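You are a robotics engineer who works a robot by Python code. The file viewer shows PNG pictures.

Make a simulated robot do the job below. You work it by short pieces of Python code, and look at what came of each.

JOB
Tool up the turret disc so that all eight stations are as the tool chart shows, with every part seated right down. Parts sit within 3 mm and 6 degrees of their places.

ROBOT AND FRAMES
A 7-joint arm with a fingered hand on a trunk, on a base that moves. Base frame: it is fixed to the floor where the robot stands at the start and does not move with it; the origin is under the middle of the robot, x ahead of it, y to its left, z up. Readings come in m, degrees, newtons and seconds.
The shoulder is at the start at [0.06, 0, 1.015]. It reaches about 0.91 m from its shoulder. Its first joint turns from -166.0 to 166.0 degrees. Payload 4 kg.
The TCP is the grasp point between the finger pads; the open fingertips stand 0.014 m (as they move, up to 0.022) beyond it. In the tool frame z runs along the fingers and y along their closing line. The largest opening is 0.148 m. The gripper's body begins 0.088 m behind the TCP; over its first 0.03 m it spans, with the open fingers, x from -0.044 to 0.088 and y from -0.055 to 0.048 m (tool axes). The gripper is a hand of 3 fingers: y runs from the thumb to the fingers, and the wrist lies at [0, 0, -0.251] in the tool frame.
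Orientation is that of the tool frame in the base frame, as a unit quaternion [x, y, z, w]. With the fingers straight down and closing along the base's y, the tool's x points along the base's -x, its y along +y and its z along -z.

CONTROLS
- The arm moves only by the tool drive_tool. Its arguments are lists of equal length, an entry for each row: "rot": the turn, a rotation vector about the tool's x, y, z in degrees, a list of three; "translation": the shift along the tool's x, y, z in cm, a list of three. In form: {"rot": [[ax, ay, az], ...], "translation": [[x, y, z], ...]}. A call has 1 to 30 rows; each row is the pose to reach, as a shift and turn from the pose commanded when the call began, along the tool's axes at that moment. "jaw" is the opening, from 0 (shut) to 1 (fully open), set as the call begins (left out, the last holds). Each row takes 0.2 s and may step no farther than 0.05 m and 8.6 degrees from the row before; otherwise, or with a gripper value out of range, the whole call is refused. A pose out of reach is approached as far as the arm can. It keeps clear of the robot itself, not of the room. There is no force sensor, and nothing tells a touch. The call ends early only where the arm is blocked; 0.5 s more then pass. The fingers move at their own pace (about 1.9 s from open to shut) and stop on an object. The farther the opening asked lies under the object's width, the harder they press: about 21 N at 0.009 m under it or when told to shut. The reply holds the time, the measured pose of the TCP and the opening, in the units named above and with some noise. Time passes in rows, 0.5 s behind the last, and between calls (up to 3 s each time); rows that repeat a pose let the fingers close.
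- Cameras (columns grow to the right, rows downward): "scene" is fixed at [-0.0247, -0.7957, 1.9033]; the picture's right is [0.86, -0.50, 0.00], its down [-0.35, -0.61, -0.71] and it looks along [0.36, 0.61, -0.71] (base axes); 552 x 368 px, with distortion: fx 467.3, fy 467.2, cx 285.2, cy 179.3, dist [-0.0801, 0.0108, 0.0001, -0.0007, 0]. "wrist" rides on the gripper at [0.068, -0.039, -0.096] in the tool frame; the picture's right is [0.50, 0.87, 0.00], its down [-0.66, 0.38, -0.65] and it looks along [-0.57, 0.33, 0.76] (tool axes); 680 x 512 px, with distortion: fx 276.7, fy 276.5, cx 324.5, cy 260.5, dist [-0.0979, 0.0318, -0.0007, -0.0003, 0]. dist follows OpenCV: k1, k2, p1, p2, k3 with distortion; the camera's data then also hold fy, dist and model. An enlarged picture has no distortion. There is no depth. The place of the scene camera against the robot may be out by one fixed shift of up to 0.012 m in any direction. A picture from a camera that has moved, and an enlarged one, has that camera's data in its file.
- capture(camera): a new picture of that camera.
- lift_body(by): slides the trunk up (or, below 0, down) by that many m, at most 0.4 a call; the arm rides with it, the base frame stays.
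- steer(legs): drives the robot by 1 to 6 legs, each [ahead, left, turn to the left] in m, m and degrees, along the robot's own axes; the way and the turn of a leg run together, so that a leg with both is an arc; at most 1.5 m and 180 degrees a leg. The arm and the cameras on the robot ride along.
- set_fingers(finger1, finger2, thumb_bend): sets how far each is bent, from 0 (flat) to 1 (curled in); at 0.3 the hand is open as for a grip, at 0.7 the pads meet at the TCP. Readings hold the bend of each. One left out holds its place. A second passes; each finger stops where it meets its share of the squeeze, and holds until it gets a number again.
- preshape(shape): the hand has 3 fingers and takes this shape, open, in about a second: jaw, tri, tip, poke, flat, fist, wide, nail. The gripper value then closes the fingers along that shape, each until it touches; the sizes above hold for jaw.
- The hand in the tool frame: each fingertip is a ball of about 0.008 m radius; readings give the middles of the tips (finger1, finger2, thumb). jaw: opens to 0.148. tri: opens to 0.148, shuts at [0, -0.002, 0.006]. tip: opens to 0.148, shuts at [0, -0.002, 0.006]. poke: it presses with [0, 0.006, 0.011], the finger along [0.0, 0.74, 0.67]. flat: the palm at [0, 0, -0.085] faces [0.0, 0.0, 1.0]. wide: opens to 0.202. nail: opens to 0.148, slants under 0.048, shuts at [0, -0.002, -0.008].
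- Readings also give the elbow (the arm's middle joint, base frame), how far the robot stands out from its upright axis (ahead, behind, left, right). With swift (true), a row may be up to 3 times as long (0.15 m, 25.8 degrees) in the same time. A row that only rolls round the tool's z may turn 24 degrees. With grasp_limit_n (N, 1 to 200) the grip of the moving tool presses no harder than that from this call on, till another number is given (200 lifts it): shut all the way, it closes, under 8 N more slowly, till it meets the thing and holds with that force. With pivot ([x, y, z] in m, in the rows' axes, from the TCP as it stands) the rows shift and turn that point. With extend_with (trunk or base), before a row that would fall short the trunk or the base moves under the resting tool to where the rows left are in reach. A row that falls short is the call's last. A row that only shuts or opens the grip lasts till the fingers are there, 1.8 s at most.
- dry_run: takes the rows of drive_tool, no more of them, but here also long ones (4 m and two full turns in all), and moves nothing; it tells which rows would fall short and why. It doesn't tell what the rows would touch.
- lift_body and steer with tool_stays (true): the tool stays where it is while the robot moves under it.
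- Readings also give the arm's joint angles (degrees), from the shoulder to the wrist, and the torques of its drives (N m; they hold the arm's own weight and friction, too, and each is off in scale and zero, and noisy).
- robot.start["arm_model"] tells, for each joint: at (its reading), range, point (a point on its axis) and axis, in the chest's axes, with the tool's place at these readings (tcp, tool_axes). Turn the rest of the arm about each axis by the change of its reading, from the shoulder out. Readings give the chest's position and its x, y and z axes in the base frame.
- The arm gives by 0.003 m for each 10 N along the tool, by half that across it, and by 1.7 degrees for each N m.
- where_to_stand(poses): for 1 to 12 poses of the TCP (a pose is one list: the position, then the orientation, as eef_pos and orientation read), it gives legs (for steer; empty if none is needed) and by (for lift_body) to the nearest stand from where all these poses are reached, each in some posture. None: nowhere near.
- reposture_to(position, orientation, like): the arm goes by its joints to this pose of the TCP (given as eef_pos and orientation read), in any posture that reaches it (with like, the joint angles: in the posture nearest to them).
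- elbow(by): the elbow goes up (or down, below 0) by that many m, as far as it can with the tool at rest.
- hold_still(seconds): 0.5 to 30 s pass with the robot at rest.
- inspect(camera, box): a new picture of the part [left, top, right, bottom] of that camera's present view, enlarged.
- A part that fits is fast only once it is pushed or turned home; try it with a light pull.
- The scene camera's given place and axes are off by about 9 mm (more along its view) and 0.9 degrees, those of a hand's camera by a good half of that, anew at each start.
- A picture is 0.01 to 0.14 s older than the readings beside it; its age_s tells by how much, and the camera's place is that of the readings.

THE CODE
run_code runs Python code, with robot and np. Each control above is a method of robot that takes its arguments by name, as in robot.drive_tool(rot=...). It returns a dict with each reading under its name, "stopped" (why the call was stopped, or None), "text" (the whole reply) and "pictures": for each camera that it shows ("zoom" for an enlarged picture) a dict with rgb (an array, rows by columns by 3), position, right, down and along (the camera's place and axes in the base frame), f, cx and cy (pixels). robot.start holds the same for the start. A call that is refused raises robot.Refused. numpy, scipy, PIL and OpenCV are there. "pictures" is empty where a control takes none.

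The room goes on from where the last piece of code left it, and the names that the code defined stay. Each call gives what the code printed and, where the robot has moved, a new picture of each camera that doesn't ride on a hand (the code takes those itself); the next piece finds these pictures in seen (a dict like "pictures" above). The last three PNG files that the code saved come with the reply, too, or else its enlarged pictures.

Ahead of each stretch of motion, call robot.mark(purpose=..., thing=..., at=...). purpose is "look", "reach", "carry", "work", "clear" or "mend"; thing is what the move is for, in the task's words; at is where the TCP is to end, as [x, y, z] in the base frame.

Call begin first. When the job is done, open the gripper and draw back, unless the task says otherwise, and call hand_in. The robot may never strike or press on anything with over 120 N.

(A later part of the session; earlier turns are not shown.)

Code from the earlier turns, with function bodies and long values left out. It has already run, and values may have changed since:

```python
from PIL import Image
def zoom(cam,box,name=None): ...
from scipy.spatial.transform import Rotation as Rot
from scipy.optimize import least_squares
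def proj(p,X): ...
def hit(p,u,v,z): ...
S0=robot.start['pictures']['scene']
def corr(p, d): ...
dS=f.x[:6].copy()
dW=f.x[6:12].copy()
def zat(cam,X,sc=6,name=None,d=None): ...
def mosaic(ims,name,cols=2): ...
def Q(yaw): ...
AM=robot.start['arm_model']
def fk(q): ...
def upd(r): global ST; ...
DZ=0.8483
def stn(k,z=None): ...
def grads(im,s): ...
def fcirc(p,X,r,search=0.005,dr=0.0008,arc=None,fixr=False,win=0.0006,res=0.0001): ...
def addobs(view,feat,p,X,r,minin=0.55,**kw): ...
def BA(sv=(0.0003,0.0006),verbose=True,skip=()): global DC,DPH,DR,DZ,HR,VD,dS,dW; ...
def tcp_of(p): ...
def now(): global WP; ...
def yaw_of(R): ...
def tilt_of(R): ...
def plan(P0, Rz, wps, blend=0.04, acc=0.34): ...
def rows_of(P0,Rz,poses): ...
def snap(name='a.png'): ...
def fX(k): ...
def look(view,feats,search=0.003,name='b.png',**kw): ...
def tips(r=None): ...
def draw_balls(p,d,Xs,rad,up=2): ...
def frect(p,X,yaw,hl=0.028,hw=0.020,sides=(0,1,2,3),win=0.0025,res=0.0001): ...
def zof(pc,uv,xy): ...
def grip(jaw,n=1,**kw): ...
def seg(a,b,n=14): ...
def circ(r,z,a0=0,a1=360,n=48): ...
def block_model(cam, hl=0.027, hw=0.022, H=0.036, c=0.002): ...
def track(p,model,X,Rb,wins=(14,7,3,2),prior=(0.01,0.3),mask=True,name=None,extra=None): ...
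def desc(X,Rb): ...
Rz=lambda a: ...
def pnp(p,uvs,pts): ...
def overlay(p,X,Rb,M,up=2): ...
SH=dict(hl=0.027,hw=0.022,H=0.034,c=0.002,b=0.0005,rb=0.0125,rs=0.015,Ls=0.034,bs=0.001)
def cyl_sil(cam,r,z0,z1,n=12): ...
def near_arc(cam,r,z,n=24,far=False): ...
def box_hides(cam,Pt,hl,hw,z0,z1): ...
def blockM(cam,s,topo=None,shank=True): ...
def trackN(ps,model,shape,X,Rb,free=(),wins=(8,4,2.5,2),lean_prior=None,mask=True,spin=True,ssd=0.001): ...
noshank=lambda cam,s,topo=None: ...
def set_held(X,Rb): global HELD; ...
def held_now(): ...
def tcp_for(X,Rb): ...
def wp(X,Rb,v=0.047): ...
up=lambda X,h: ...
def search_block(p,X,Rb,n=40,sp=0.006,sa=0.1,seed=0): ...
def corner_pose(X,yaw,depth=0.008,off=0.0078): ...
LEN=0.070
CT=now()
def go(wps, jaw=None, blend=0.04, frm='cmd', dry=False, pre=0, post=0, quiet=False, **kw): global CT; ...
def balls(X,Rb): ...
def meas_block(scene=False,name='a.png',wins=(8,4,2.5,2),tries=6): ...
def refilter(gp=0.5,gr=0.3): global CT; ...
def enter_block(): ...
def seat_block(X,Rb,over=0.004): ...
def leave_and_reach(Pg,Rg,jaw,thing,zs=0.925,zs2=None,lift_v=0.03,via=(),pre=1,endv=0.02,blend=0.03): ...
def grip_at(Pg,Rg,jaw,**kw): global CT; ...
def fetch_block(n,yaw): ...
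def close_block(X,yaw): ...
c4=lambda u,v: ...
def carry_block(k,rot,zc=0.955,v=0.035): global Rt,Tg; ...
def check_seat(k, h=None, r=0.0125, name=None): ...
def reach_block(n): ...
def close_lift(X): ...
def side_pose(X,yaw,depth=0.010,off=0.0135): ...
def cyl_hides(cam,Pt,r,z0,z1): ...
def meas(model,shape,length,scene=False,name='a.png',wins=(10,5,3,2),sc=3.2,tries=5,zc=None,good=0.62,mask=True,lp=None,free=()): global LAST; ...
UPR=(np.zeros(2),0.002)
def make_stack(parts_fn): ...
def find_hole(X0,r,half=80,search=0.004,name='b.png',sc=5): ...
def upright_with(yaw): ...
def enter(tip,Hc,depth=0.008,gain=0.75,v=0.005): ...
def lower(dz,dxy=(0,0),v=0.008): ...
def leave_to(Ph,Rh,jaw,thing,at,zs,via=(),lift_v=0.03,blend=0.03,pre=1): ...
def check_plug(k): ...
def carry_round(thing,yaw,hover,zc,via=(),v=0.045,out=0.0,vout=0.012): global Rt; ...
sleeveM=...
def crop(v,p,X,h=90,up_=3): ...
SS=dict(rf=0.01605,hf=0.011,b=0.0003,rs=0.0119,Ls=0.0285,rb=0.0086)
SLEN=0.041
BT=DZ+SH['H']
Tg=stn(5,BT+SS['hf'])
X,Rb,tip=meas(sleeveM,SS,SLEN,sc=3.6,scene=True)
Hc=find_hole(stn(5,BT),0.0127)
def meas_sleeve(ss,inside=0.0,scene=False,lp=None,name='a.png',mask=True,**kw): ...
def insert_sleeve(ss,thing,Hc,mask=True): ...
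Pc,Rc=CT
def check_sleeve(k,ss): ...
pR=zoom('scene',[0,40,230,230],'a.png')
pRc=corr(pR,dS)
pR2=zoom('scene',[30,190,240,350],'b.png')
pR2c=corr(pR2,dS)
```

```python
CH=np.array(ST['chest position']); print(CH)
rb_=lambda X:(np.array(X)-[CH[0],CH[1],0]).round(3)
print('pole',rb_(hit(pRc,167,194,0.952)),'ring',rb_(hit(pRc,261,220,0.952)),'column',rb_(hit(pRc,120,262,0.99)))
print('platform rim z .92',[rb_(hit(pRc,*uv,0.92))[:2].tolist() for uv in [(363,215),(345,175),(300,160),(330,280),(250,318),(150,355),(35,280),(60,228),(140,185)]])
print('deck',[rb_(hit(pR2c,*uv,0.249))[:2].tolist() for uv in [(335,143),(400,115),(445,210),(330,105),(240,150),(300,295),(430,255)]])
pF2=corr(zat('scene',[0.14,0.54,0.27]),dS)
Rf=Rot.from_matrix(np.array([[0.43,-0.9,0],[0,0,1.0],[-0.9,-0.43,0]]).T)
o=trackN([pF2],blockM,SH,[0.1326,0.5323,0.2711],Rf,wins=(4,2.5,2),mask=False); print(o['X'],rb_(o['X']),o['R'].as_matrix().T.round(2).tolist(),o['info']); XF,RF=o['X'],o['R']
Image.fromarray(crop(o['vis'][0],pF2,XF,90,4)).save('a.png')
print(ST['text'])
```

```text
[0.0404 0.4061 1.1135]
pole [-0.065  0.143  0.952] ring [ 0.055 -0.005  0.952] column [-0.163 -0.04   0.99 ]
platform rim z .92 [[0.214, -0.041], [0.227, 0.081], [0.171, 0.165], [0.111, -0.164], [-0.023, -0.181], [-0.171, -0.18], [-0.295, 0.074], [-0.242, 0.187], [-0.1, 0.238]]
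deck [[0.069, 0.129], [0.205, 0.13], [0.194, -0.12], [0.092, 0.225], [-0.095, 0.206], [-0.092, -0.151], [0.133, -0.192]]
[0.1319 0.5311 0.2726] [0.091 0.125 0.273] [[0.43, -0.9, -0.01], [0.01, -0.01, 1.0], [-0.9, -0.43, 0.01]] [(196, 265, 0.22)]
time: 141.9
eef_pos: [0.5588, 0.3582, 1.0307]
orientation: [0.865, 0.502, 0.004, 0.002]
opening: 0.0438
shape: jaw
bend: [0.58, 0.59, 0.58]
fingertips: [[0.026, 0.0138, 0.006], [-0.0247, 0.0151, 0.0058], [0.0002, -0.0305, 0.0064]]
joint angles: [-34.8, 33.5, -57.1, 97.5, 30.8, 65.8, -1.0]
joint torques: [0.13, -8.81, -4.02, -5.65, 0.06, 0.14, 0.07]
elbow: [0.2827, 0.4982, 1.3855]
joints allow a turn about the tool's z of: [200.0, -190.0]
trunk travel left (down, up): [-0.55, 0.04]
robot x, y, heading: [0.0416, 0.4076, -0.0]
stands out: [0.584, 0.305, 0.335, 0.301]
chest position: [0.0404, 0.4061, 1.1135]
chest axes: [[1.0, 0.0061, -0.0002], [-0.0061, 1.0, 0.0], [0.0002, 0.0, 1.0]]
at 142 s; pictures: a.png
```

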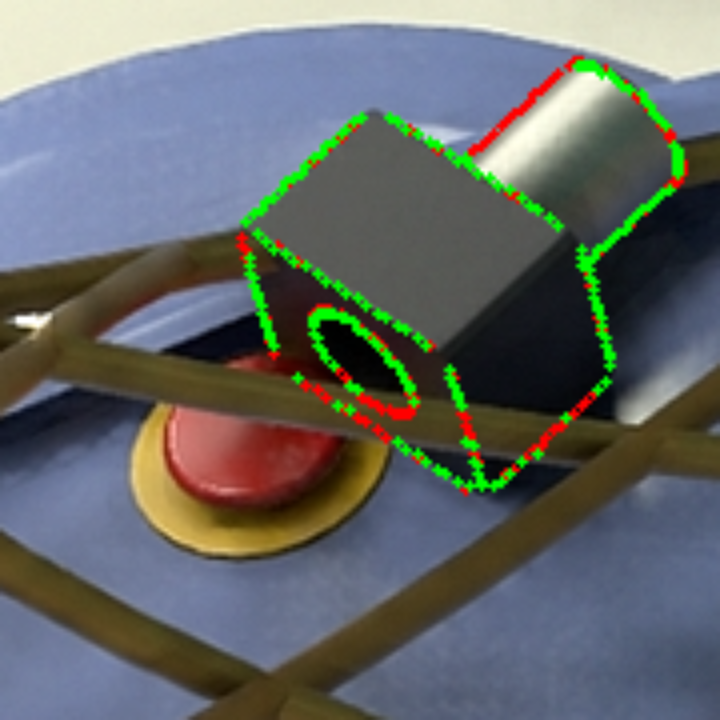

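```python
S0c=corr(S0,dS)
print('floor seen',[hit(S0c,*uv,0)[:2].round(2).tolist() for uv in [(0,367),(0,300),(0,200),(0,100),(0,10),(100,367),(200,367)]])
LO=np.array(AM['range'])[:,0]; HI=np.array(AM['range'])[:,1]
def body_clear(pts,zs):
    # distance of points (robot frame) from platform, mast and column
    pts=np.atleast_2d(pts); x=pts[:,0]+0.035; y=pts[:,1]; rr=(abs(x/0.262)**2.6+abs(y/0.205)**2.6)**(1/2.6); dh=(rr-1)*np.hypot(x,y)/np.maximum(rr,1e-6)
    dz=np.maximum(pts[:,2]-(zs-0.16),(zs-0.26)-pts[:,2]); dp=np.where((dh>0)&(dz>0),np.hypot(dh,dz),np.maximum(dh,dz))
    dm=np.hypot(np.hypot(pts[:,0]+0.065,pts[:,1]-0.143),np.maximum(zs-0.16-pts[:,2],0))-0.025
    dc=np.hypot(pts[:,0]+0.16,pts[:,1])-0.08
    return np.minimum(np.minimum(dp,dm),dc)
def arm_pts(q,zs):
    p,R,pts=fk(q); o=np.array([0,0,zs]); sh,el,wr=pts[1]+o,pts[3]+o,pts[5]+o; t=np.linspace(0,1,12)[:,None]
    return np.vstack([sh+(el-sh)*(0.25+0.75*t),el+(wr-el)*t,wr+(p+o-wr)*t*0.7]),el,wr
def ik(P,R,zs,q0,wq=0.002,clear=True):
    def rs(q):
        p,M,_=fk(q); o=[(p+[0,0,zs]-P)*100,(Rot.from_matrix(M)*R.inv()).as_rotvec()*30,(q-q0)*wq]
        if clear: o.append(np.maximum(0,0.10-body_clear(arm_pts(q,zs)[0],zs))*3)
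        return np.concatenate(o)
    f=least_squares(rs,np.clip(q0,LO+1,HI-1),bounds=(LO,HI)); p,M,_=fk(f.x)
    return f.x,np.linalg.norm(p+[0,0,zs]-P)
def pinch_pose(X,Rb,gam,down=0.015):
    ax=-Rb.apply([0,0,1]); ax[2]=0; ax/=np.linalg.norm(ax)   # toward the shank
    g=np.radians(gam); z=-(ax*np.sin(g)+np.array([0,0,1])*np.cos(g)); y=ax*np.cos(g)-np.array([0,0,1])*np.sin(g)
    R=Rot.from_matrix(np.c_[np.cross(y,z),y,z]); C=np.array(X)+ax*down
    return C-R.apply([0,0.016,0.007]),R
XFr=XF-[CH[0],CH[1],0]
for zs in (0.70,0.76,0.82,0.88):
    for gam in (35,45,55,65):
        P,R=pinch_pose(XFr,RF,gam); best=None
        for q7 in (-150,-50,50,150):
            q,e=ik(P,R,zs,np.array([-45,90,0,100,0,40,q7],float))
            if best is None or e<best[1]-1e-4: best=(q,e)
        q,e=best; pts,el,wr=arm_pts(q,zs); print(zs,gam,q.round(0),'err',round(e,4),'clear',body_clear(pts,zs).min().round(3),'elbow',el.round(2))
```

```text
floor seen [[-0.67, 0.5], [-0.63, 0.85], [-0.54, 1.55], [-0.43, 2.64], [-0.26, 4.35], [-0.29, 0.29], [0.08, 0.08]]
0.7 35 [-61.  66. -10. 134.  63.  29. -39.] err 0.0005 clear 0.027 elbow [0.22 0.28 0.81]
0.7 45 [-66.  72. -18. 125.  56.  46. -33.] err 0.0002 clear 0.055 elbow [0.2  0.3  0.77]
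0.7 55 [-66.  78. -20. 116.  49.  59. -27.] err 0.0001 clear 0.083 elbow [0.21 0.3  0.74]
0.7 65 [-64.  84. -20. 106.  44.  71. -24.] err 0.0 clear 0.107 elbow [0.22 0.3  0.7 ]
0.76 35 [-57.  76.  -7. 125.  65.  25. -41.] err 0.0002 clear 0.059 elbow [0.25 0.28 0.8 ]
0.76 45 [-63.  81. -14. 116.  57.  43. -32.] err 0.0 clear 0.096 elbow [0.22 0.3  0.78]
0.76 55 [-63.  87. -17. 106.  49.  57. -26.] err 0.0 clear 0.13 elbow [0.22 0.3  0.74]
0.76 65 [-61.  93. -17.  96.  43.  69. -21.] err 0.0 clear 0.129 elbow [0.23 0.29 0.71]
0.82 35 [-56.  86.  -5. 116.  66.  23. -41.] err 0.0 clear 0.082 elbow [0.25 0.28 0.8 ]
0.82 45 [-61.  91. -12. 106.  56.  42. -30.] err 0.0 clear 0.112 elbow [0.23 0.29 0.78]
0.82 55 [-60.  96. -14.  95.  48.  56. -22.] err 0.0 clear 0.116 elbow [0.23 0.28 0.75]
0.82 65 [-55. 102. -12.  83.  37.  67. -14.] err 0.0 clear 0.094 elbow [0.25 0.26 0.71]
0.88 35 [-56.  96.  -5. 104.  65.  25. -39.] err 0.0 clear 0.094 elbow [0.25 0.27 0.81]
0.88 45 [-59. 101. -11.  94.  54.  42. -26.] err 0.0 clear 0.099 elbow [0.23 0.27 0.78]
0.88 55 [-51. 105.  -7.  82.  34.  52. -11.] err 0.0 clear 0.081 elbow [0.26 0.24 0.76]
0.88 65 [-44. 112.  -2.  67.  20.  66.  -1.] err 0.0002 clear 0.053 elbow [0.28 0.21 0.72]
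at 142 s; pictures: none, as the robot has not moved
```

```python
def base_pose():
    c=np.array(ST['chest position']); ax=ST['chest axes'][0]; return c[:2],np.degrees(np.arctan2(ax[1],ax[0])),c[2]
def leg_to(xy,hd):
    c,h,_=base_pose(); d=Rz(-h).apply([*(np.array(xy)-c),0])[:2]; t=np.radians(hd-h)
    if abs(t)<1e-3: return [float(d[0]),float(d[1]),0.0]
    A=np.array([[np.sin(t),np.cos(t)-1],[1-np.cos(t),np.sin(t)]])/t; a=np.linalg.solve(A,d); return [float(a[0]),float(a[1]),float(hd-h)]
def to_robot(X,Rb):
    c,h,_=base_pose(); return Rz(-h).apply(np.array(X)-[*c,0]),Rz(-h)*Rb
def to_world(X,Rb):
    c,h,_=base_pose(); return Rz(h).apply(X)+[*c,0],Rz(h)*Rb
def base_move(fn,**kw):
    global CT
    P,R=now(); eP,eR=R.inv().apply(CT[0]-P),R.inv()*CT[1]
    r=upd(fn(**kw)); P,R=now(); CT=(P+R.apply(eP),R*eR); print(r['stopped'],'base',base_pose(),'tcp',P,'yaw',round(yaw_of(R),1),'q',r['joint angles']); return r
XFr,RFr=to_robot(XF,RF)
robot.mark(purpose='mend',thing='black block',at=[0.38,0.66,1.03])
lg=leg_to([-0.08,0.40],35); print(lg)
base_move(robot.steer,legs=[lg])
XF,RF=to_world(XFr,RFr); pF2=corr(zat('scene',XF),dS)
o=trackN([pF2],blockM,SH,XF,RF,wins=(8,4,2.5,2),mask=False); print(XF,o['X'],o['R'].as_matrix().T.round(2).tolist(),o['info'])
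Image.fromarray(crop(o['vis'][0],pF2,XF,90,4)).save('a.png')
```

```text
[-0.11836415152456788, 0.031216522197475196, 34.650500079891195]
None base (array([-0.0802,  0.3998]), np.float64(35.438431548596), np.float64(1.1147)) tcp [0.3729 0.6586 1.0304] yaw -84.8 q [-34.7, 33.6, -57.1, 97.4, 30.9, 65.9, -0.9]
[-0.0772  0.5546  0.2726] [-0.0733  0.5565  0.2725] [[0.87, -0.5, -0.0], [0.0, 0.0, 1.0], [-0.5, -0.87, 0.0]] [(166, 253, 0.31)]
at 144 s; pictures: scene, a.png
```

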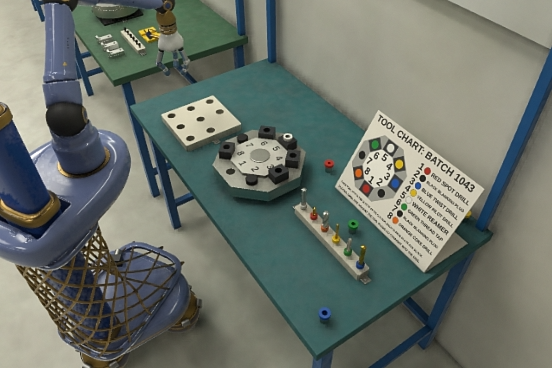

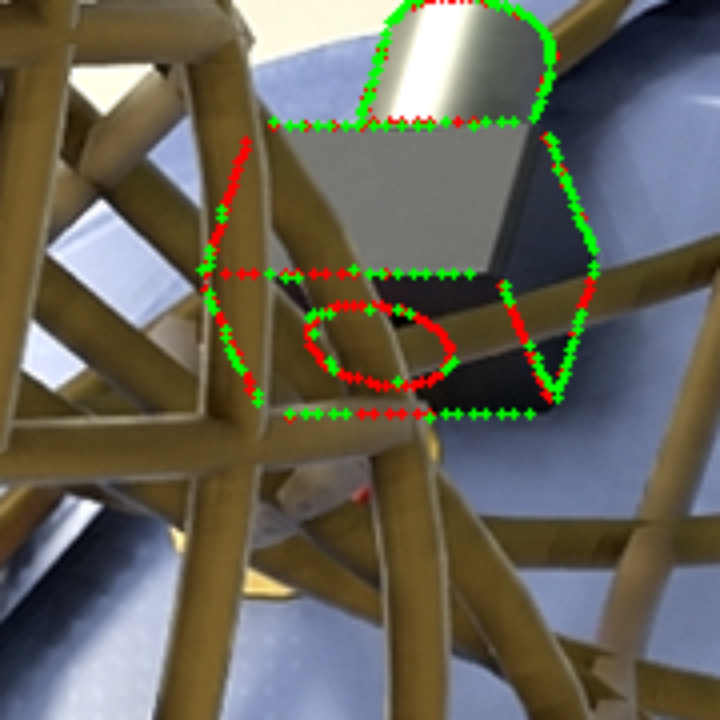

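```python
print('green table corner',hit(S0c,110,84,0.77),hit(S0c,246,36,0.77))
XF,RF=o['X'],o['R']; XFr,RFr=to_robot(XF,RF)
for gam in (40,50,60):
    Pg,Rg=pinch_pose(XF,RF,gam)
    print(gam,Pg,robot.where_to_stand(poses=[[*map(float,Pg),*map(float,Rg.as_quat())]])['text'].replace('\n',' '))
Pg,Rg=pinch_pose(XF,RF,50); yawF=np.degrees(np.arctan2(*(-RF.apply([0,0,1]))[1::-1]))-90; print(yawF)
A,_=to_world([0.36,0.25,1.0],Rz(0)); B_,_=to_world([0.33,0.235,0.55],Rz(0))
P0,R0_=CT
print(robot.dry_run(**rows_of(P0,R0_,[(A,Q(yawF)),(B_,Q(yawF)),(Pg-Rg.apply([0,0,0.1]),Rg),(Pg,Rg)]))['text'])
```

```text
green table corner [0.1912 1.1209 0.77  ] [0.92   1.2061 0.77  ]
40 [-0.0697  0.5628  0.2881] legs: [] by: -0.2
50 [-0.0683  0.5653  0.2892] legs: [] by: -0.3
60 [-0.0669  0.5679  0.2898] legs: [] by: -0.3
-29.695838681244318
would fall short: row 3, 4 (row 3: joint 2 at its end (1 is at the shoulder); short by 0.074 m and 14.0 degrees; the last pose is in reach with the trunk moved by -0.2 m; with extend_with the robot looks for a place from which the rows are in reach)
fingertips at the last pose, as now bent (base frame): [[-0.086, 0.583, 0.272], [-0.041, 0.558, 0.272], [-0.077, 0.545, 0.307]]
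at 144 s; pictures: scene
```

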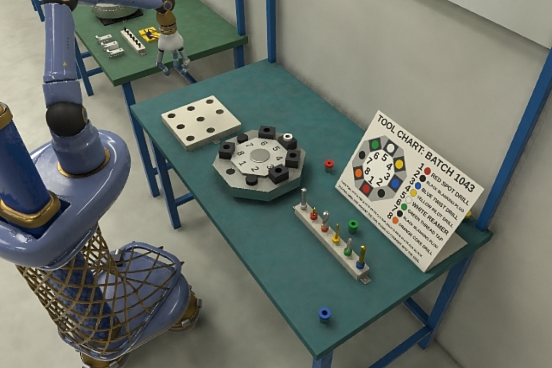

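```python
robot.mark(purpose='mend',thing='black block',at=Pg.tolist())
A[2]=0.97
go([(A,Q(yawF),0.047)],jaw=0.56); refilter(); print(ST['elbow'])
base_move(robot.lift_body,by=-0.28); print(ST['elbow'])
Ph=Pg-Rg.apply([0,0,0.11])
go([([A[0]-0.01,A[1]-0.02,0.52],Rg,0.04),(Ph,Rg,0.03)],dry=True,blend=0.08)
snap('a.png')
```

```text
t 146.8 tcp [0.0675 0.8104 0.9704] vs goal mm [-0.6 -1.8  0.4] vs aim [-0.6 -1.8  0.4] yaw -29.68 tilt [0.22 0.35] open 0.0826 
   q [-75.0, 21.8, -41.2, 118.3, 19.7, 46.4, -2.9] tq [0.47, -7.67, -2.05, -4.86, 0.06, 0.04, 0.01]
[-0.0624, 0.5797, 1.4176]
None base (array([-0.079 ,  0.4004]), np.float64(35.393812564061925), np.float64(0.8343)) tcp [0.0669 0.8109 0.6894] yaw -29.6 q [-76.3, 22.2, -42.8, 118.1, 20.7, 46.8, -3.7]
[-0.0647, 0.5839, 1.136]
16 rows: every row is in reach
fingertips at the last pose, as now bent (base frame): [[-0.055, 0.667, 0.337], [0.019, 0.626, 0.337], [-0.042, 0.605, 0.394]]
at 151 s; pictures: scene, a.png
```

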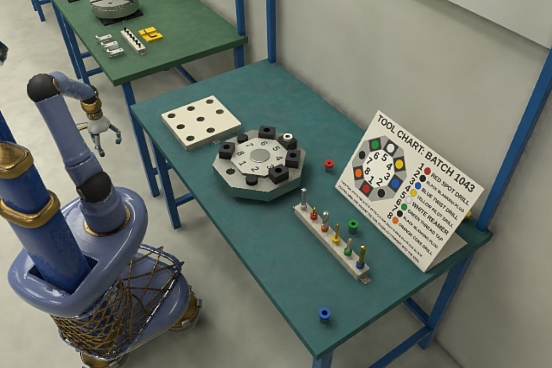

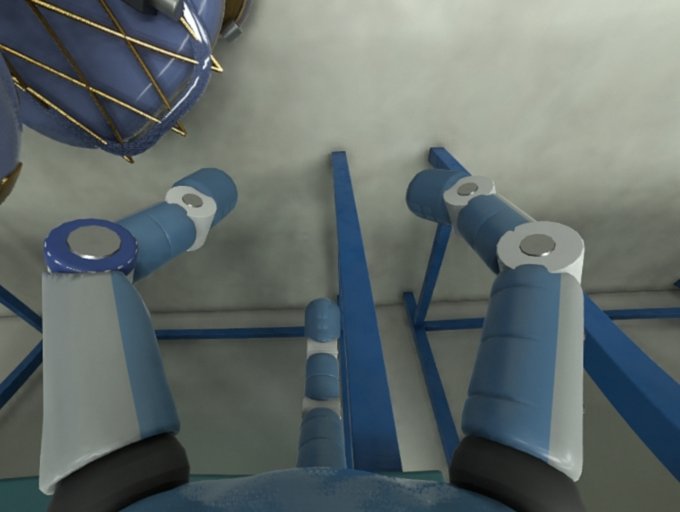

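```python
_,R12=pinch_pose(XF,RF,12)
w=[([0.05,0.78,0.50],R12,0.045),(Ph,Rg,0.03)]
go(w,dry=True,blend=0.08)
go(w,blend=0.08); refilter(); print(ST['elbow'],ST['chest position'])
snap('a.png'); pw=corr(zat('wrist',XF+RF.apply([0,0,-0.03]),4,'b.png'),dW)
```

```text
14 rows: every row is in reach
fingertips at the last pose, as now bent (base frame): [[-0.055, 0.667, 0.337], [0.019, 0.626, 0.337], [-0.042, 0.605, 0.394]]
t 153.9 tcp [-0.0245  0.6375  0.3605] vs goal mm [ 2.1 -1.   0.5] vs aim [ 2.1 -1.   0.5] yaw -29.44 tilt [-21.29 -38.16] open 0.0826 
   q [-53.1, 83.6, -14.5, 96.8, 35.4, 56.9, -15.2] tq [0.37, -11.91, -2.16, -0.21, -0.16, 0.66, 0.02]
[-0.0131, 0.7731, 0.8369] [-0.0795, 0.4013, 0.8329]
at 154 s; pictures: scene, a.png, b.png
```

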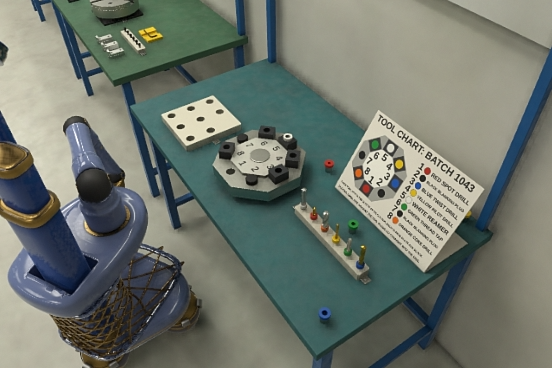

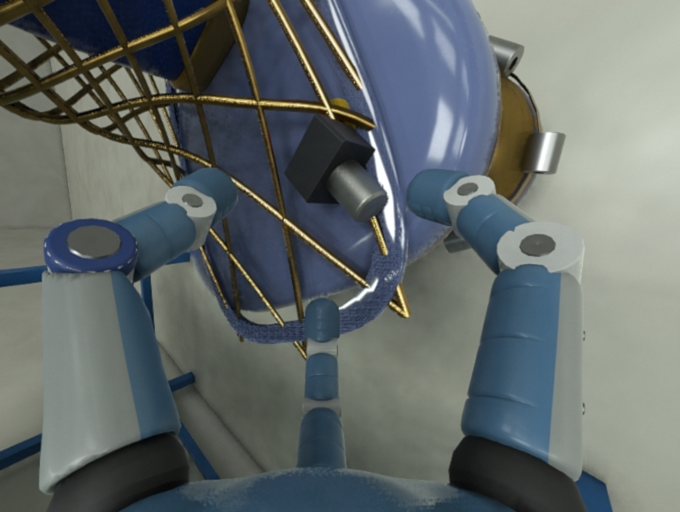

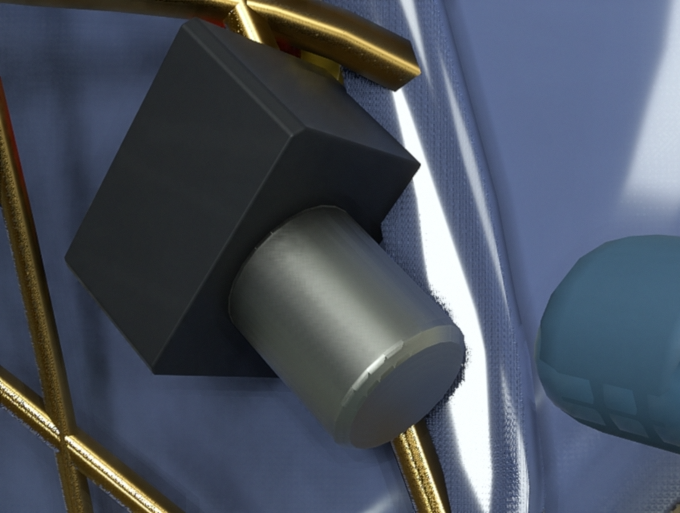

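```python
def blockG(cam,s,topo=None):
    # any viewpoint: outline of the body, creases between seen faces, shank, bore if seen
    new=topo is None
    M,t=blockM(cam,s,None if new else topo['t'],shank=False); cam=t['cam']; M=M[M[:,6]==1]
    hl,hw,H,c=s['hl'],s['hw'],s['H'],s['c']; E=[]
    fs=[(n,h) for n,h in(((1,0),hl),((0,1),hw),((-1,0),hl),((0,-1),hw)) if cam[:2]@np.array(n)>h+0.003]
    for n,h in fs:
        n=np.array(n,float); tt=np.array([-n[1],n[0]])*((hw if h==hl else hl)-c)
        for z,seen_ in((0,cam[2]>0.003),(-H,cam[2]<-H-0.003)):
            if seen_: E.append(np.c_[seg([*(n*(h-.0002)-tt),z],[*(n*(h-.0002)+tt),z],18),np.full(18,0.6)])
    if cam[2]>0.01: E.append(np.c_[circ(s['rb']+0.0002,0,n=40),np.full(40,0.6)])
    ze=-H-s['Ls']+s['bs']
    S=np.vstack([cyl_sil(cam,s['rs'],-H,ze,20),near_arc(cam,s['rs'],ze,30,far=cam[2]<ze)]+([near_arc(cam,s['rs'],-H,24)] if cam[2]<-H else []))
    M=np.vstack([M]+E); 
    if new: topo=dict(t=t,sv=~box_hides(cam,S[:,:3]-[0,0,0.0002],hl+0.0005,hw+0.0005,-H,0)|(cam[2]<-H),bv=~cyl_hides(cam,M[:,:3],s['rs']+0.0005,-H-s['Ls'],-H-0.0005))
    return np.vstack([M[topo['bv']],np.c_[S,np.ones(len(S))][topo['sv']]]),topo
X1,R1=pnp(pw,[(191,20),(303,130),(155,374),(67,259),(419,165)],[[-.026,.021,0],[-.026,.021,-.034],[.026,.021,-.034],[.026,.021,0],[-.026,-.021,-.034]])
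o=trackN([pw],blockG,SH,X1,R1,wins=(10,5,3,2),mask=False); print(XF,X1,o['X'],o['R'].as_matrix().T.round(3).tolist(),o['info']); Image.fromarray(o['vis'][0]).save('a.png')
XF,RF=o['X'],o['R']; Pg,Rg=pinch_pose(XF,RF,50); print(Pg)
go([(Pg,Rg,0.015)],dry=True,frm='meas')
```

```text
[-0.0733  0.5565  0.2725] [-0.0737  0.547   0.28  ] [-0.0732  0.5489  0.2807] [[0.871, -0.492, 0.004], [-0.001, 0.007, 1.0], [-0.492, -0.871, 0.006]] [(155, 225, 0.36)]
[-0.0683  0.5577  0.2974]
9 rows: every row is in reach
fingertips at the last pose, as now bent (base frame): [[-0.099, 0.587, 0.274], [-0.026, 0.546, 0.274], [-0.086, 0.525, 0.331]]
at 154 s; pictures: scene, a.png
```

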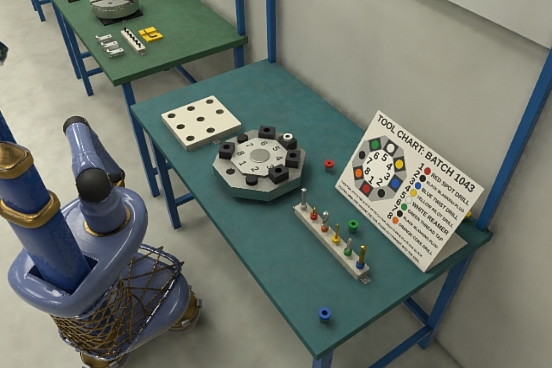

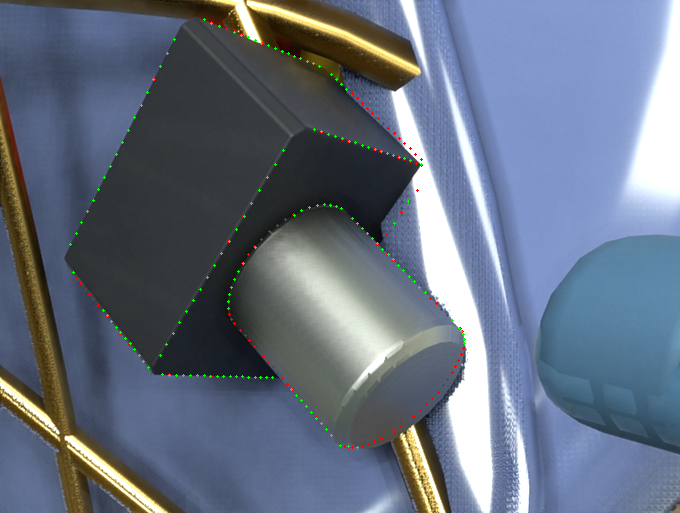

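```python
Pg,Rg=pinch_pose(XF,RF,50,down=0.013); Pg=Pg+[0,0,0.001]
robot.mark(purpose='mend',thing='black block',at=Pg.tolist())
go([(Pg-Rg.apply([0,0,0.03]),Rg,0.025),(Pg,Rg,0.01)],frm='meas',blend=0.01)
def meas_any(name='a.png',wins=(10,5,3,2),sc=2.5,n=8,sp=0.001,sa=0.02,mask=False):
    X,Rb=held_now(); p=corr(zat('wrist',X+Rb.apply([0,0,-0.025]),sc),dW); rng=np.random.default_rng(0); best=None
    for i in range(n):
        o=trackN([p],blockG,SH,X+rng.normal(size=3)*sp*(i>0),Rot.from_rotvec(rng.normal(size=3)*sa*(i>0))*Rb,wins=wins,mask=mask)
        if best is None or o['info'][0][0]>best['info'][0][0]: best=o
        if best['info'][0][0]>0.62*best['info'][0][1]: break
    o=best; set_held(o['X'],o['R']); print(o['X'],'axis up',o['R'].apply([0,0,1]).round(3),o['info'],balls(o['X'],o['R'])); Image.fromarray(o['vis'][0]).save(name); return o['X'],o['R']
set_held(XF,RF); XF,RF=meas_any(); snap('b.png')
```

```text
t 155.9 tcp [-0.0692  0.5562  0.2985] vs goal mm [0.  0.3 0.1] vs aim [ 1.7 -0.3  0. ] yaw -29.39 tilt [-21.67 -38.31] open 0.0826 
   q [-53.0, 92.9, -7.8, 101.3, 41.2, 42.8, -20.1] tq [0.09, -10.51, -0.61, 1.41, -0.09, 0.67, 0.01]
[-0.0725  0.5497  0.2811] axis up [-0.496 -0.869  0.004] [(183, 221, 0.38)] [[-42.8, -4.6, -17.7], [41.3, -5.8, -19.3], [-0.1, 52.0, 30.0]]
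at 156 s; pictures: scene, a.png, b.png
```

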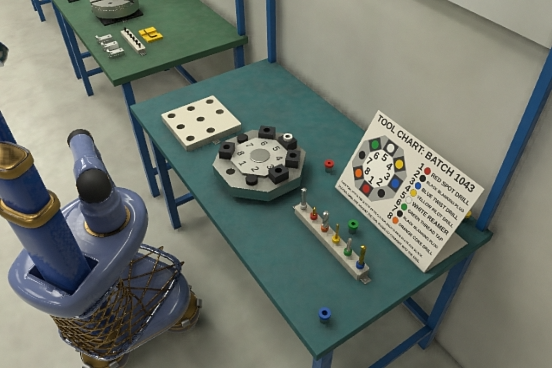

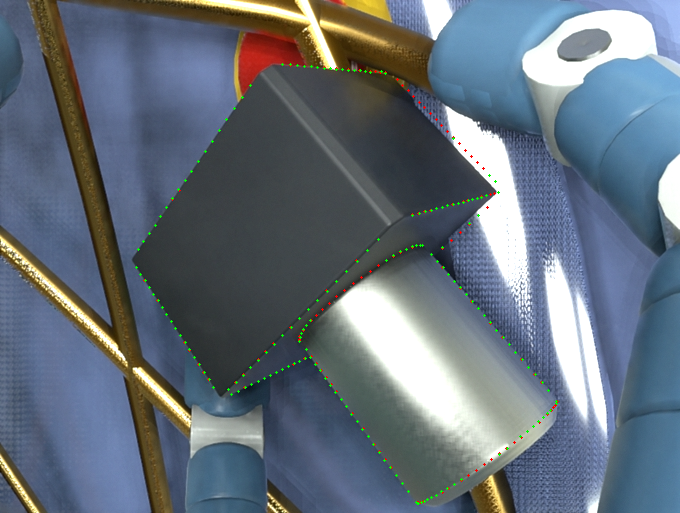

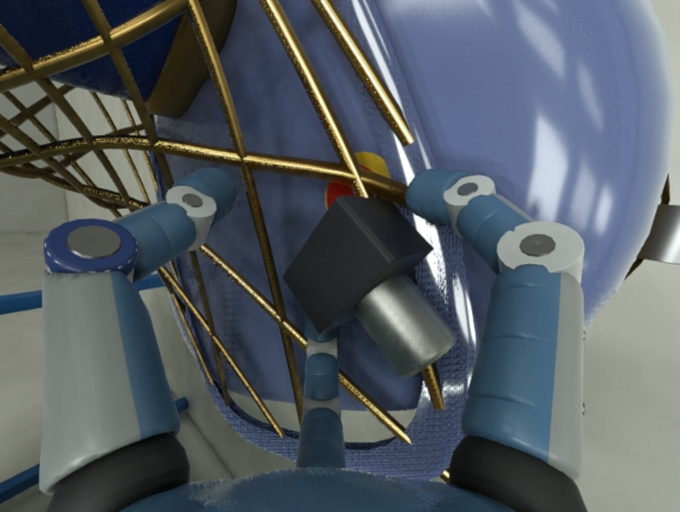

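```python
grip(0.16); set_held(XF,RF); XF,RF=meas_any(name='b.png')
b=np.array(balls(XF,RF))
if abs(b[:2,0]).max()<34 and -24<b[:2,2].min() and b[:2,2].max()<-8:
    Pc,Rc=CT; go([(up(Pc,0.015),Rc,0.006)]); print(ST['fingertips'],ST['bend'])
    XF,RF=meas_any(wins=(20,10,5,3,2),n=25,sp=0.003,sa=0.1)
```

```text
t 158.2 open 0.0447 bend [0.56, 0.56, 0.62] tips [[0.0319, 0.0119, 0.0049], [-0.0313, 0.0128, 0.0059], [-0.0003, -0.0149, 0.0011]] tcp [-0.0686  0.5567  0.2978] None
[-0.0729  0.5497  0.2876] axis up [-0.471 -0.866  0.169] [(110, 221, 0.61)] [[-31.4, -0.1, -12.8], [31.8, -1.3, -11.9], [0.5, 20.2, 5.6]]
t 160.0 tcp [-0.0689  0.5563  0.3139] vs goal mm [ 2.  -0.2  0.4] vs aim [ 2.  -0.2  0.4] yaw -29.38 tilt [-21.65 -38.4 ] open 0.0436 
   q [-53.8, 90.9, -8.4, 103.8, 42.3, 43.2, -21.2] tq [-0.27, -11.03, -0.59, 2.29, -0.32, 1.51, 0.02]
[[0.0319, 0.0096, 0.0049], [-0.0316, 0.0108, 0.0051], [-0.0005, -0.012, -0.0008]] [0.57, 0.57, 0.63]
[-0.0715  0.5479  0.3084] axis up [-0.384 -0.759  0.526] [(114, 171, 0.39)] [[-33.3, -1.4, -13.3], [30.0, 3.6, -12.0], [-2.8, 13.6, 6.6]]
at 160 s; pictures: scene, b.png, a.png
```

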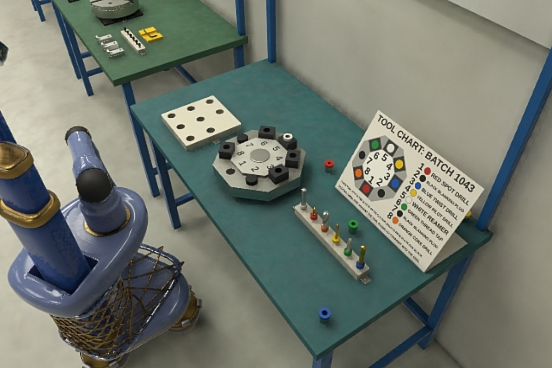

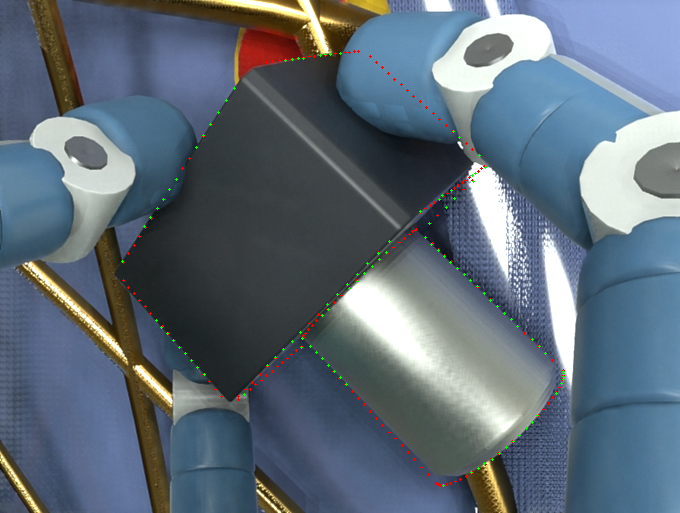

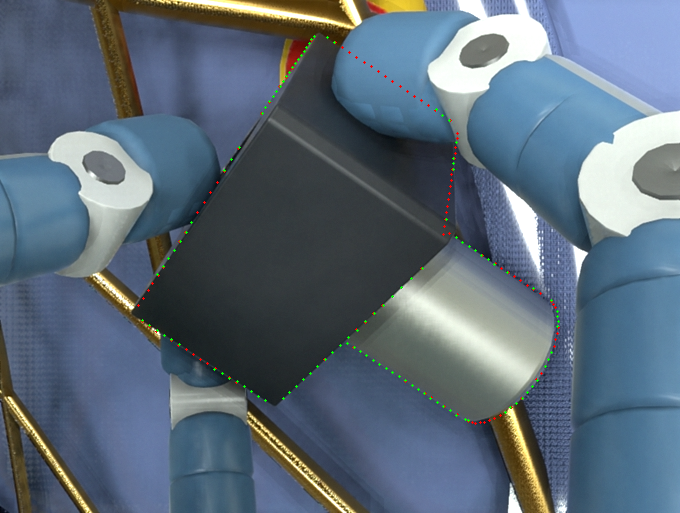

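```python
Pc,Rc=CT; axh=Rz(yawF+90).apply([1,0,0])
go([(up(Pc,0.02)+axh*0.012,Rc,0.006),(up(Pc,0.036)+axh*0.035,Rc,0.006)],blend=0.01); print(ST['fingertips'],ST['bend'])
def meas_pivot(name='a.png',angs=range(20,111,10),sc=2.3):
    P,R=now(); tp=tips(); C=(tp[0]+tp[1])/2; xo=-R.apply([1,0,0]); p=corr(zat('wrist',C-[0,0,0.012],sc),dW); best=None
    for a in angs:
        h=np.cross(xo,[0,0,1]); h/=np.linalg.norm(h); z=h*np.cos(np.radians(a))+np.array([0,0,1])*np.sin(np.radians(a)); y=np.cross(z,xo); y/=np.linalg.norm(y)
        Rb=Rot.from_matrix(np.c_[np.cross(y,z),y,z]); o=trackN([p],blockG,SH,C+z*0.0125,Rb,wins=(18,10,5,3,2),mask=False)
        if best is None or o['info'][0][0]>best['info'][0][0]: best=o
    o=best; set_held(o['X'],o['R']); zz=o['R'].apply([0,0,1]); print(o['X'],'axis up',zz.round(3),'elev',round(np.degrees(np.arcsin(zz[2])),1),o['info'],balls(o['X'],o['R'])); Image.fromarray(o['vis'][0]).save(name); return o['X'],o['R']
XF,RF=meas_pivot(); print('tip',XF+RF.apply([0,0,-LEN]))
```

```text
t 162.1 tcp [-0.0504  0.5864  0.3498] vs goal mm [ 3.2 -0.6  0.3] vs aim [ 3.2 -0.6  0.3] yaw -29.53 tilt [-21.73 -38.33] open 0.0415 
   q [-53.7, 84.8, -11.2, 104.8, 39.2, 48.5, -19.3] tq [-0.46, -11.11, -1.4, 1.57, -0.38, 1.76, 0.09]
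[[0.0314, 0.0075, 0.0053], [-0.031, 0.0091, 0.0056], [0.0002, -0.0094, -0.0018]] [0.58, 0.57, 0.64]
[-0.0529  0.5796  0.3484] axis up [-0.293 -0.539  0.79 ] elev 52.2 [(179, 233, 0.26)] [[-32.5, 1.3, -11.3], [29.9, 1.1, -12.3], [-1.5, 7.9, 6.2]]
tip [-0.0324  0.6173  0.2931]
at 162 s; pictures: scene, a.png
```

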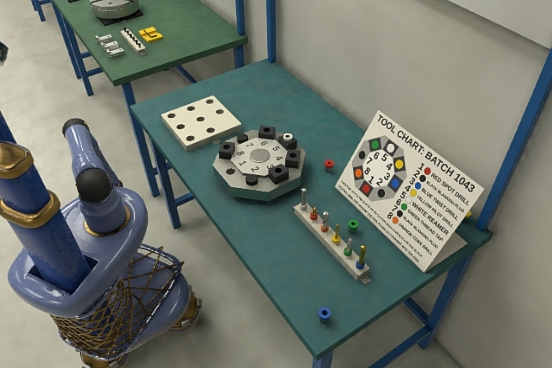

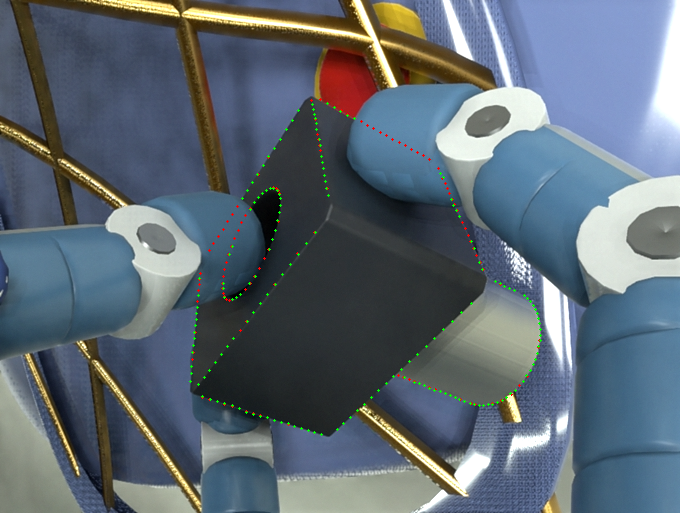

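```python
def Rlean(phi,gam):
    # hand pointing toward azimuth phi, gam degrees from straight down, thumb on top
    ax=-Rz(phi).apply([1,0,0]); g=np.radians(gam); z=-(ax*np.sin(g)+np.array([0,0,1])*np.cos(g)); y=ax*np.cos(g)-np.array([0,0,1])*np.sin(g)
    return Rot.from_matrix(np.c_[np.cross(y,z),y,z])
def sim_path(poses,zs,q,every=2):
    for i,(P,R) in enumerate(poses):
        Pr,Rr=to_robot(P,R); q,e=ik(Pr,Rr,zs,q,wq=0.01,clear=False)
        if i%every==0 or i==len(poses)-1:
            pts,el,wr=arm_pts(q,zs); hp=Pr+Rr.apply([[0,0.07,0],[0.03,0,0.03],[-0.03,0,0.03],[0.08,-0.05,-0.1],[0,-0.06,-0.04],[0.06,0.04,-0.04],[-0.06,0.04,-0.04]])
            print(P.round(2),q.round(0),'e',round(e,3),'arm',body_clear(pts,zs).min().round(2),'hand',body_clear(hp,zs).min().round(2),'wrist',to_world(wr,Rr)[0].round(2),'elbow',to_world(el,Rr)[0].round(2))
    return q
Pc,Rc=CT; zs=ST['chest position'][2]+0.30
W_=[([0.02,0.76,0.69],Rlean(280,60),0.025),([0.06,0.78,0.95],Rlean(325,80),0.025),([0.335,0.699,0.93],Rlean(338,88),0.025)]
ps_=plan(up(Pc,0.30),Rc,W_,0.06); print(len(ps_))
q=sim_path(ps_,zs,np.array(ST['joint angles'],float))
```

```text
31
[-0.05  0.59  0.65] [-55.  85. -12. 104.  38.  50. -19.] e 0.0 arm 0.15 hand 0.13 wrist [0.04 0.76 0.81] elbow [-0.02  0.77  1.13]
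[-0.03  0.63  0.66] [-59.  86. -15.  94.  31.  60. -15.] e 0.0 arm 0.15 hand 0.14 wrist [0.03 0.82 0.81] elbow [-0.05  0.77  1.12]
[-0.02  0.67  0.67] [-62.  88. -18.  81.  24.  71. -13.] e 0.0 arm 0.15 hand 0.14 wrist [0.02 0.88 0.81] elbow [-0.07  0.77  1.11]
[0.   0.72 0.68] [-64.  92. -20.  68.  18.  82. -14.] e 0.0 arm 0.13 hand 0.16 wrist [-0.    0.93  0.81] elbow [-0.07  0.77  1.09]
[0.02 0.75 0.71] [-66.  94. -22.  58.  11.  91. -18.] e 0.0 arm 0.13 hand 0.17 wrist [-0.03  0.97  0.83] elbow [-0.08  0.77  1.08]
[0.03 0.76 0.75] [-70.  90. -24.  61.   5.  94. -22.] e 0.0 arm 0.14 hand 0.17 wrist [-0.05  0.98  0.86] elbow [-0.11  0.76  1.1 ]
[0.04 0.77 0.8 ] [-75.  84. -26.  68.  -1.  94. -26.] e 0.0 arm 0.14 hand 0.14 wrist [-0.08  0.97  0.89] elbow [-0.13  0.76  1.13]
[0.04 0.77 0.85] [-80.  79. -27.  75.  -8.  93. -30.] e 0.0 arm 0.13 hand 0.13 wrist [-0.1   0.96  0.93] elbow [-0.16  0.75  1.17]
[0.05 0.78 0.9 ] [-84.  74. -29.  82. -15.  92. -34.] e 0.0 arm 0.12 hand 0.13 wrist [-0.12  0.94  0.96] elbow [-0.18  0.73  1.2 ]
[0.08 0.77 0.94] [-88.  69. -32.  91. -23.  87. -36.] e 0.0 arm 0.11 hand 0.13 wrist [-0.12  0.92  0.98] elbow [-0.19  0.72  1.23]
[0.12 0.76 0.95] [-88.  67. -34.  98. -28.  79. -36.] e 0.0 arm 0.11 hand 0.13 wrist [-0.09  0.89  0.98] elbow [-0.19  0.72  1.23]
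[0.17 0.75 0.94] [-86.  69. -36. 103. -32.  72. -34.] e 0.0 arm 0.12 hand 0.12 wrist [-0.05  0.87  0.97] elbow [-0.18  0.72  1.23]
[0.21 0.73 0.94] [-84.  71. -39. 107. -37.  64. -32.] e 0.0 arm 0.12 hand 0.12 wrist [-0.01  0.85  0.96] elbow [-0.17  0.73  1.22]
[0.26 0.72 0.94] [-81.  74. -42. 110. -42.  57. -29.] e 0.0 arm 0.13 hand 0.13 wrist [0.04 0.83 0.95] elbow [-0.16  0.74  1.2 ]
[0.31 0.71 0.93] [-78.  78. -46. 112. -46.  49. -26.] e 0.0 arm 0.13 hand 0.15 wrist [0.08 0.81 0.94] elbow [-0.14  0.75  1.18]
[0.34 0.7  0.93] [-77.  81. -48. 112. -49.  45. -23.] e 0.0 arm 0.14 hand 0.17 wrist [0.1  0.79 0.94] elbow [-0.13  0.76  1.16]
at 162 s; pictures: none, as the robot has not moved
```

```python
robot.mark(purpose='mend',thing='black block',at=[0.335,0.699,0.86])
base_move(robot.lift_body,by=0.29); print(ST['fingertips'],ST['joint torques'])
XF,RF=meas_pivot(angs=range(40,101,10))
W_=[([0.02,0.76,0.68],Rlean(280,60),0.025),([0.06,0.78,0.95],Rlean(325,80),0.025),([0.335,0.699,0.93],Rlean(338,88),0.025)]
go(W_,dry=True,blend=0.06)
```

```text
None base (array([-0.0794,  0.3998]), np.float64(35.393812564061925), np.float64(1.121)) tcp [-0.0526  0.5866  0.6375] yaw -29.4 q [-53.9, 84.7, -11.3, 104.9, 39.4, 48.6, -19.4]
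[[0.0314, 0.0075, 0.0053], [-0.031, 0.0091, 0.0056], [0.0002, -0.0094, -0.0018]] [0.46, -11.71, -1.09, 1.72, -0.41, 1.68, 0.07]
[-0.0549  0.58    0.6366] axis up [-0.274 -0.511  0.814] elev 54.5 [(150, 231, 0.24)] [[-32.6, 1.5, -11.0], [29.8, 1.4, -12.0], [-1.5, 7.4, 6.6]]
31 rows: every row is in reach
fingertips at the last pose, as now bent (base frame): [[0.331, 0.667, 0.926], [0.354, 0.725, 0.925], [0.336, 0.698, 0.944]]
at 171 s; pictures: scene, a.png
```

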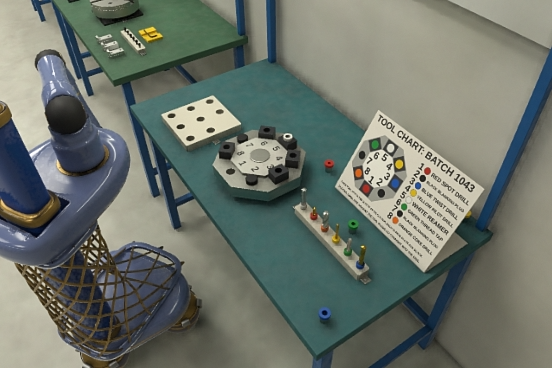

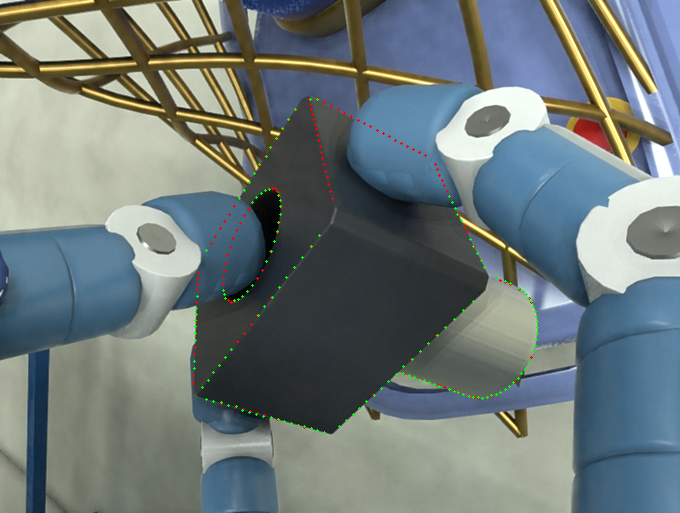

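```python
HC=fX('bc').copy(); HC[2]=0.8095
W_=[([0.02,0.76,0.68],Rlean(280,62),0.027),([0.06,0.78,0.95],Rlean(325,80),0.027),([HC[0],HC[1],0.915],Rlean(338,85),0.027)]
go(W_,blend=0.06); refilter(); print(ST['fingertips'],ST['elbow'])
XF,RF=meas_pivot(angs=range(70,111,10)); print('tip',XF+RF.apply([0,0,-LEN]),HC)
snap('b.png'); zat('scene',XF-[0,0,0.04],name='c.png');
```

```text
t 179.0 tcp [0.3381 0.6966 0.9171] vs goal mm [ 3.3 -1.9  2.1] vs aim [ 3.3 -1.9  2.1] yaw 67.86 tilt [ 52.9  -21.53] open 0.0415 
   q [-75.6, 79.3, -47.2, 113.1, -50.6, 43.1, -22.8] tq [-0.14, -10.48, -11.61, 1.08, -0.59, 2.18, 0.06]
[[0.0314, 0.0075, 0.0053], [-0.031, 0.0091, 0.0056], [0.0002, -0.0094, -0.0018]] [-0.1263, 0.7567, 1.1642]
[0.3444 0.6954 0.9176] axis up [0.01  0.009 1.   ] elev 89.2 [(172, 231, 0.27)] [[-32.6, 1.7, -8.8], [29.8, 1.4, -9.6], [-1.6, 7.5, 9.0]]
tip [0.3437 0.6947 0.8476] [0.3349 0.6985 0.8095]
at 184 s; pictures: scene, a.png, b.png, c.png
```

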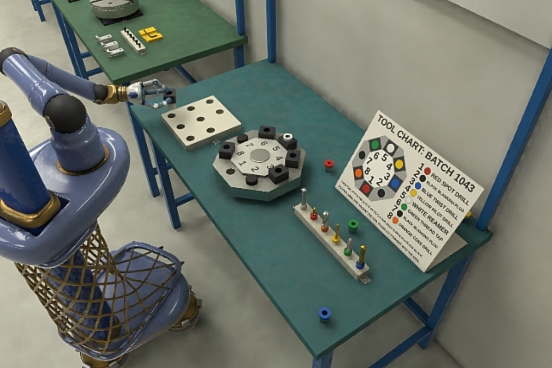

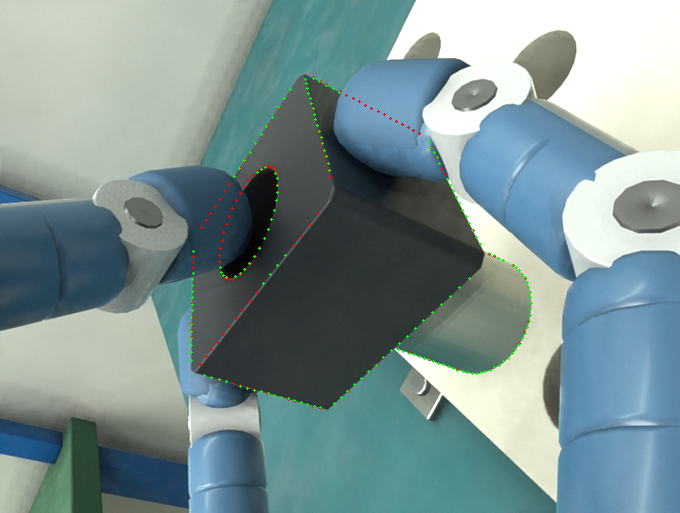

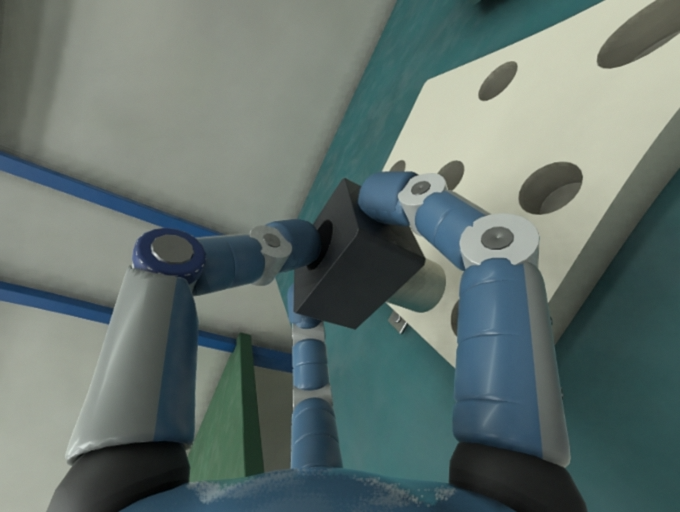

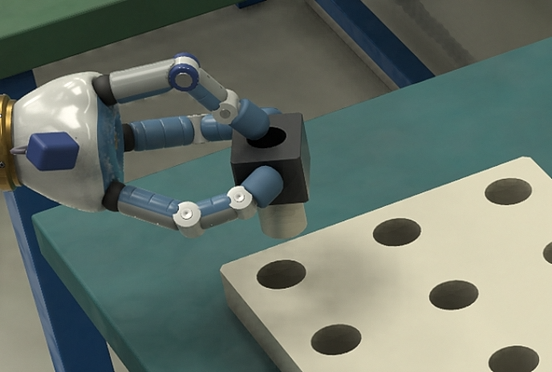

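```python
X,Rb=held_now(); pW=corr(zat('wrist',X-[0,0,0.03],2.3),dW); pS=corr(zat('scene',X-[0,0,0.06]),dS)
Hb=fX('bb').copy(); Hb[2]=0.8095; pHb=corr(zat('wrist',Hb,4),dW)
o=trackN([pW],blockG,SH,X,Rb,wins=(14,8,4,2),mask=False); set_held(o['X'],o['R']); X,Rb=o['X'],o['R']; tip=X+Rb.apply([0,0,-LEN]); print(desc(X,Rb),o['info'],balls(X,Rb),'tip',tip)
ob=fcirc(pHb,Hb,0.016,search=0.006,dr=0.0008); osb=fcirc(pS,Hb,0.016,search=0.006,dr=0.0008); osc=fcirc(pS,HC,0.016,search=0.006,dr=0.0008)
print('hole b wrist',ob['C']-Hb,ob['r'],ob['inl'],'scene',osb['C']-Hb,osb['inl'],'c scene',osc['C']-HC,osc['r'],osc['inl'])
os_=trackN([pS],blockG,SH,X,Rb,wins=(10,6,3,2),mask=True); ts=os_['X']+os_['R'].apply([0,0,-LEN]); print('scene block',desc(os_['X'],os_['R']),os_['info'],'sideways mm',((ts-tip)@pS['right']*1000).round(1),'down',((ts-tip)@pS['down']*1000).round(1))
mosaic([o['vis'][0],os_['vis'][0],ob['vis'],osc['vis']],'a.png')
b=np.array(balls(X,Rb))
robot.mark(purpose='mend',thing='black block',at=[HC[0],HC[1],0.86])
if o['info'][0][0]>110:
    P,R=now(); d=np.r_[(HC-tip)[:2],0.8095+0.007-tip[2]]
    go([(P+d*[1,1,0.5],R,0.012),(P+d,R,0.008)],frm='meas',blend=0.008)
```

```text
top [0.3444 0.6954 0.9176] yaw 68.00 lean(top toward x,y) [0.6  0.57] [(169, 231, 0.35)] [[-32.6, 1.7, -8.8], [29.8, 1.4, -9.6], [-1.6, 7.5, 9.0]] tip [0.3437 0.6947 0.8476]
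hole b wrist [0.0014 0.0001 0.    ] 0.01625040251949116 1.0 scene [0.0004 0.0003 0.    ] 0.8666666666666667 c scene [0.0003 0.0004 0.    ] 0.016090240629935266 0.8555555555555555
scene block top [0.3448 0.7024 0.9125] yaw 68.13 lean(top toward x,y) [0.37 0.62] [(184, 233, 0.23)] sideways mm -2.9 down -0.8
t 193.6 tcp [0.3289 0.7013 0.8866] vs goal mm [-0.3  0.9  0.5] vs aim [ 1.4 -0.   1.5] yaw 67.94 tilt [ 52.92 -21.46] open 0.0415 
   q [-75.6, 82.7, -44.9, 109.9, -47.8, 44.7, -22.5] tq [-0.05, -10.62, -11.18, 1.04, -0.59, 2.14, 0.08]
at 194 s; pictures: scene, a.png
```

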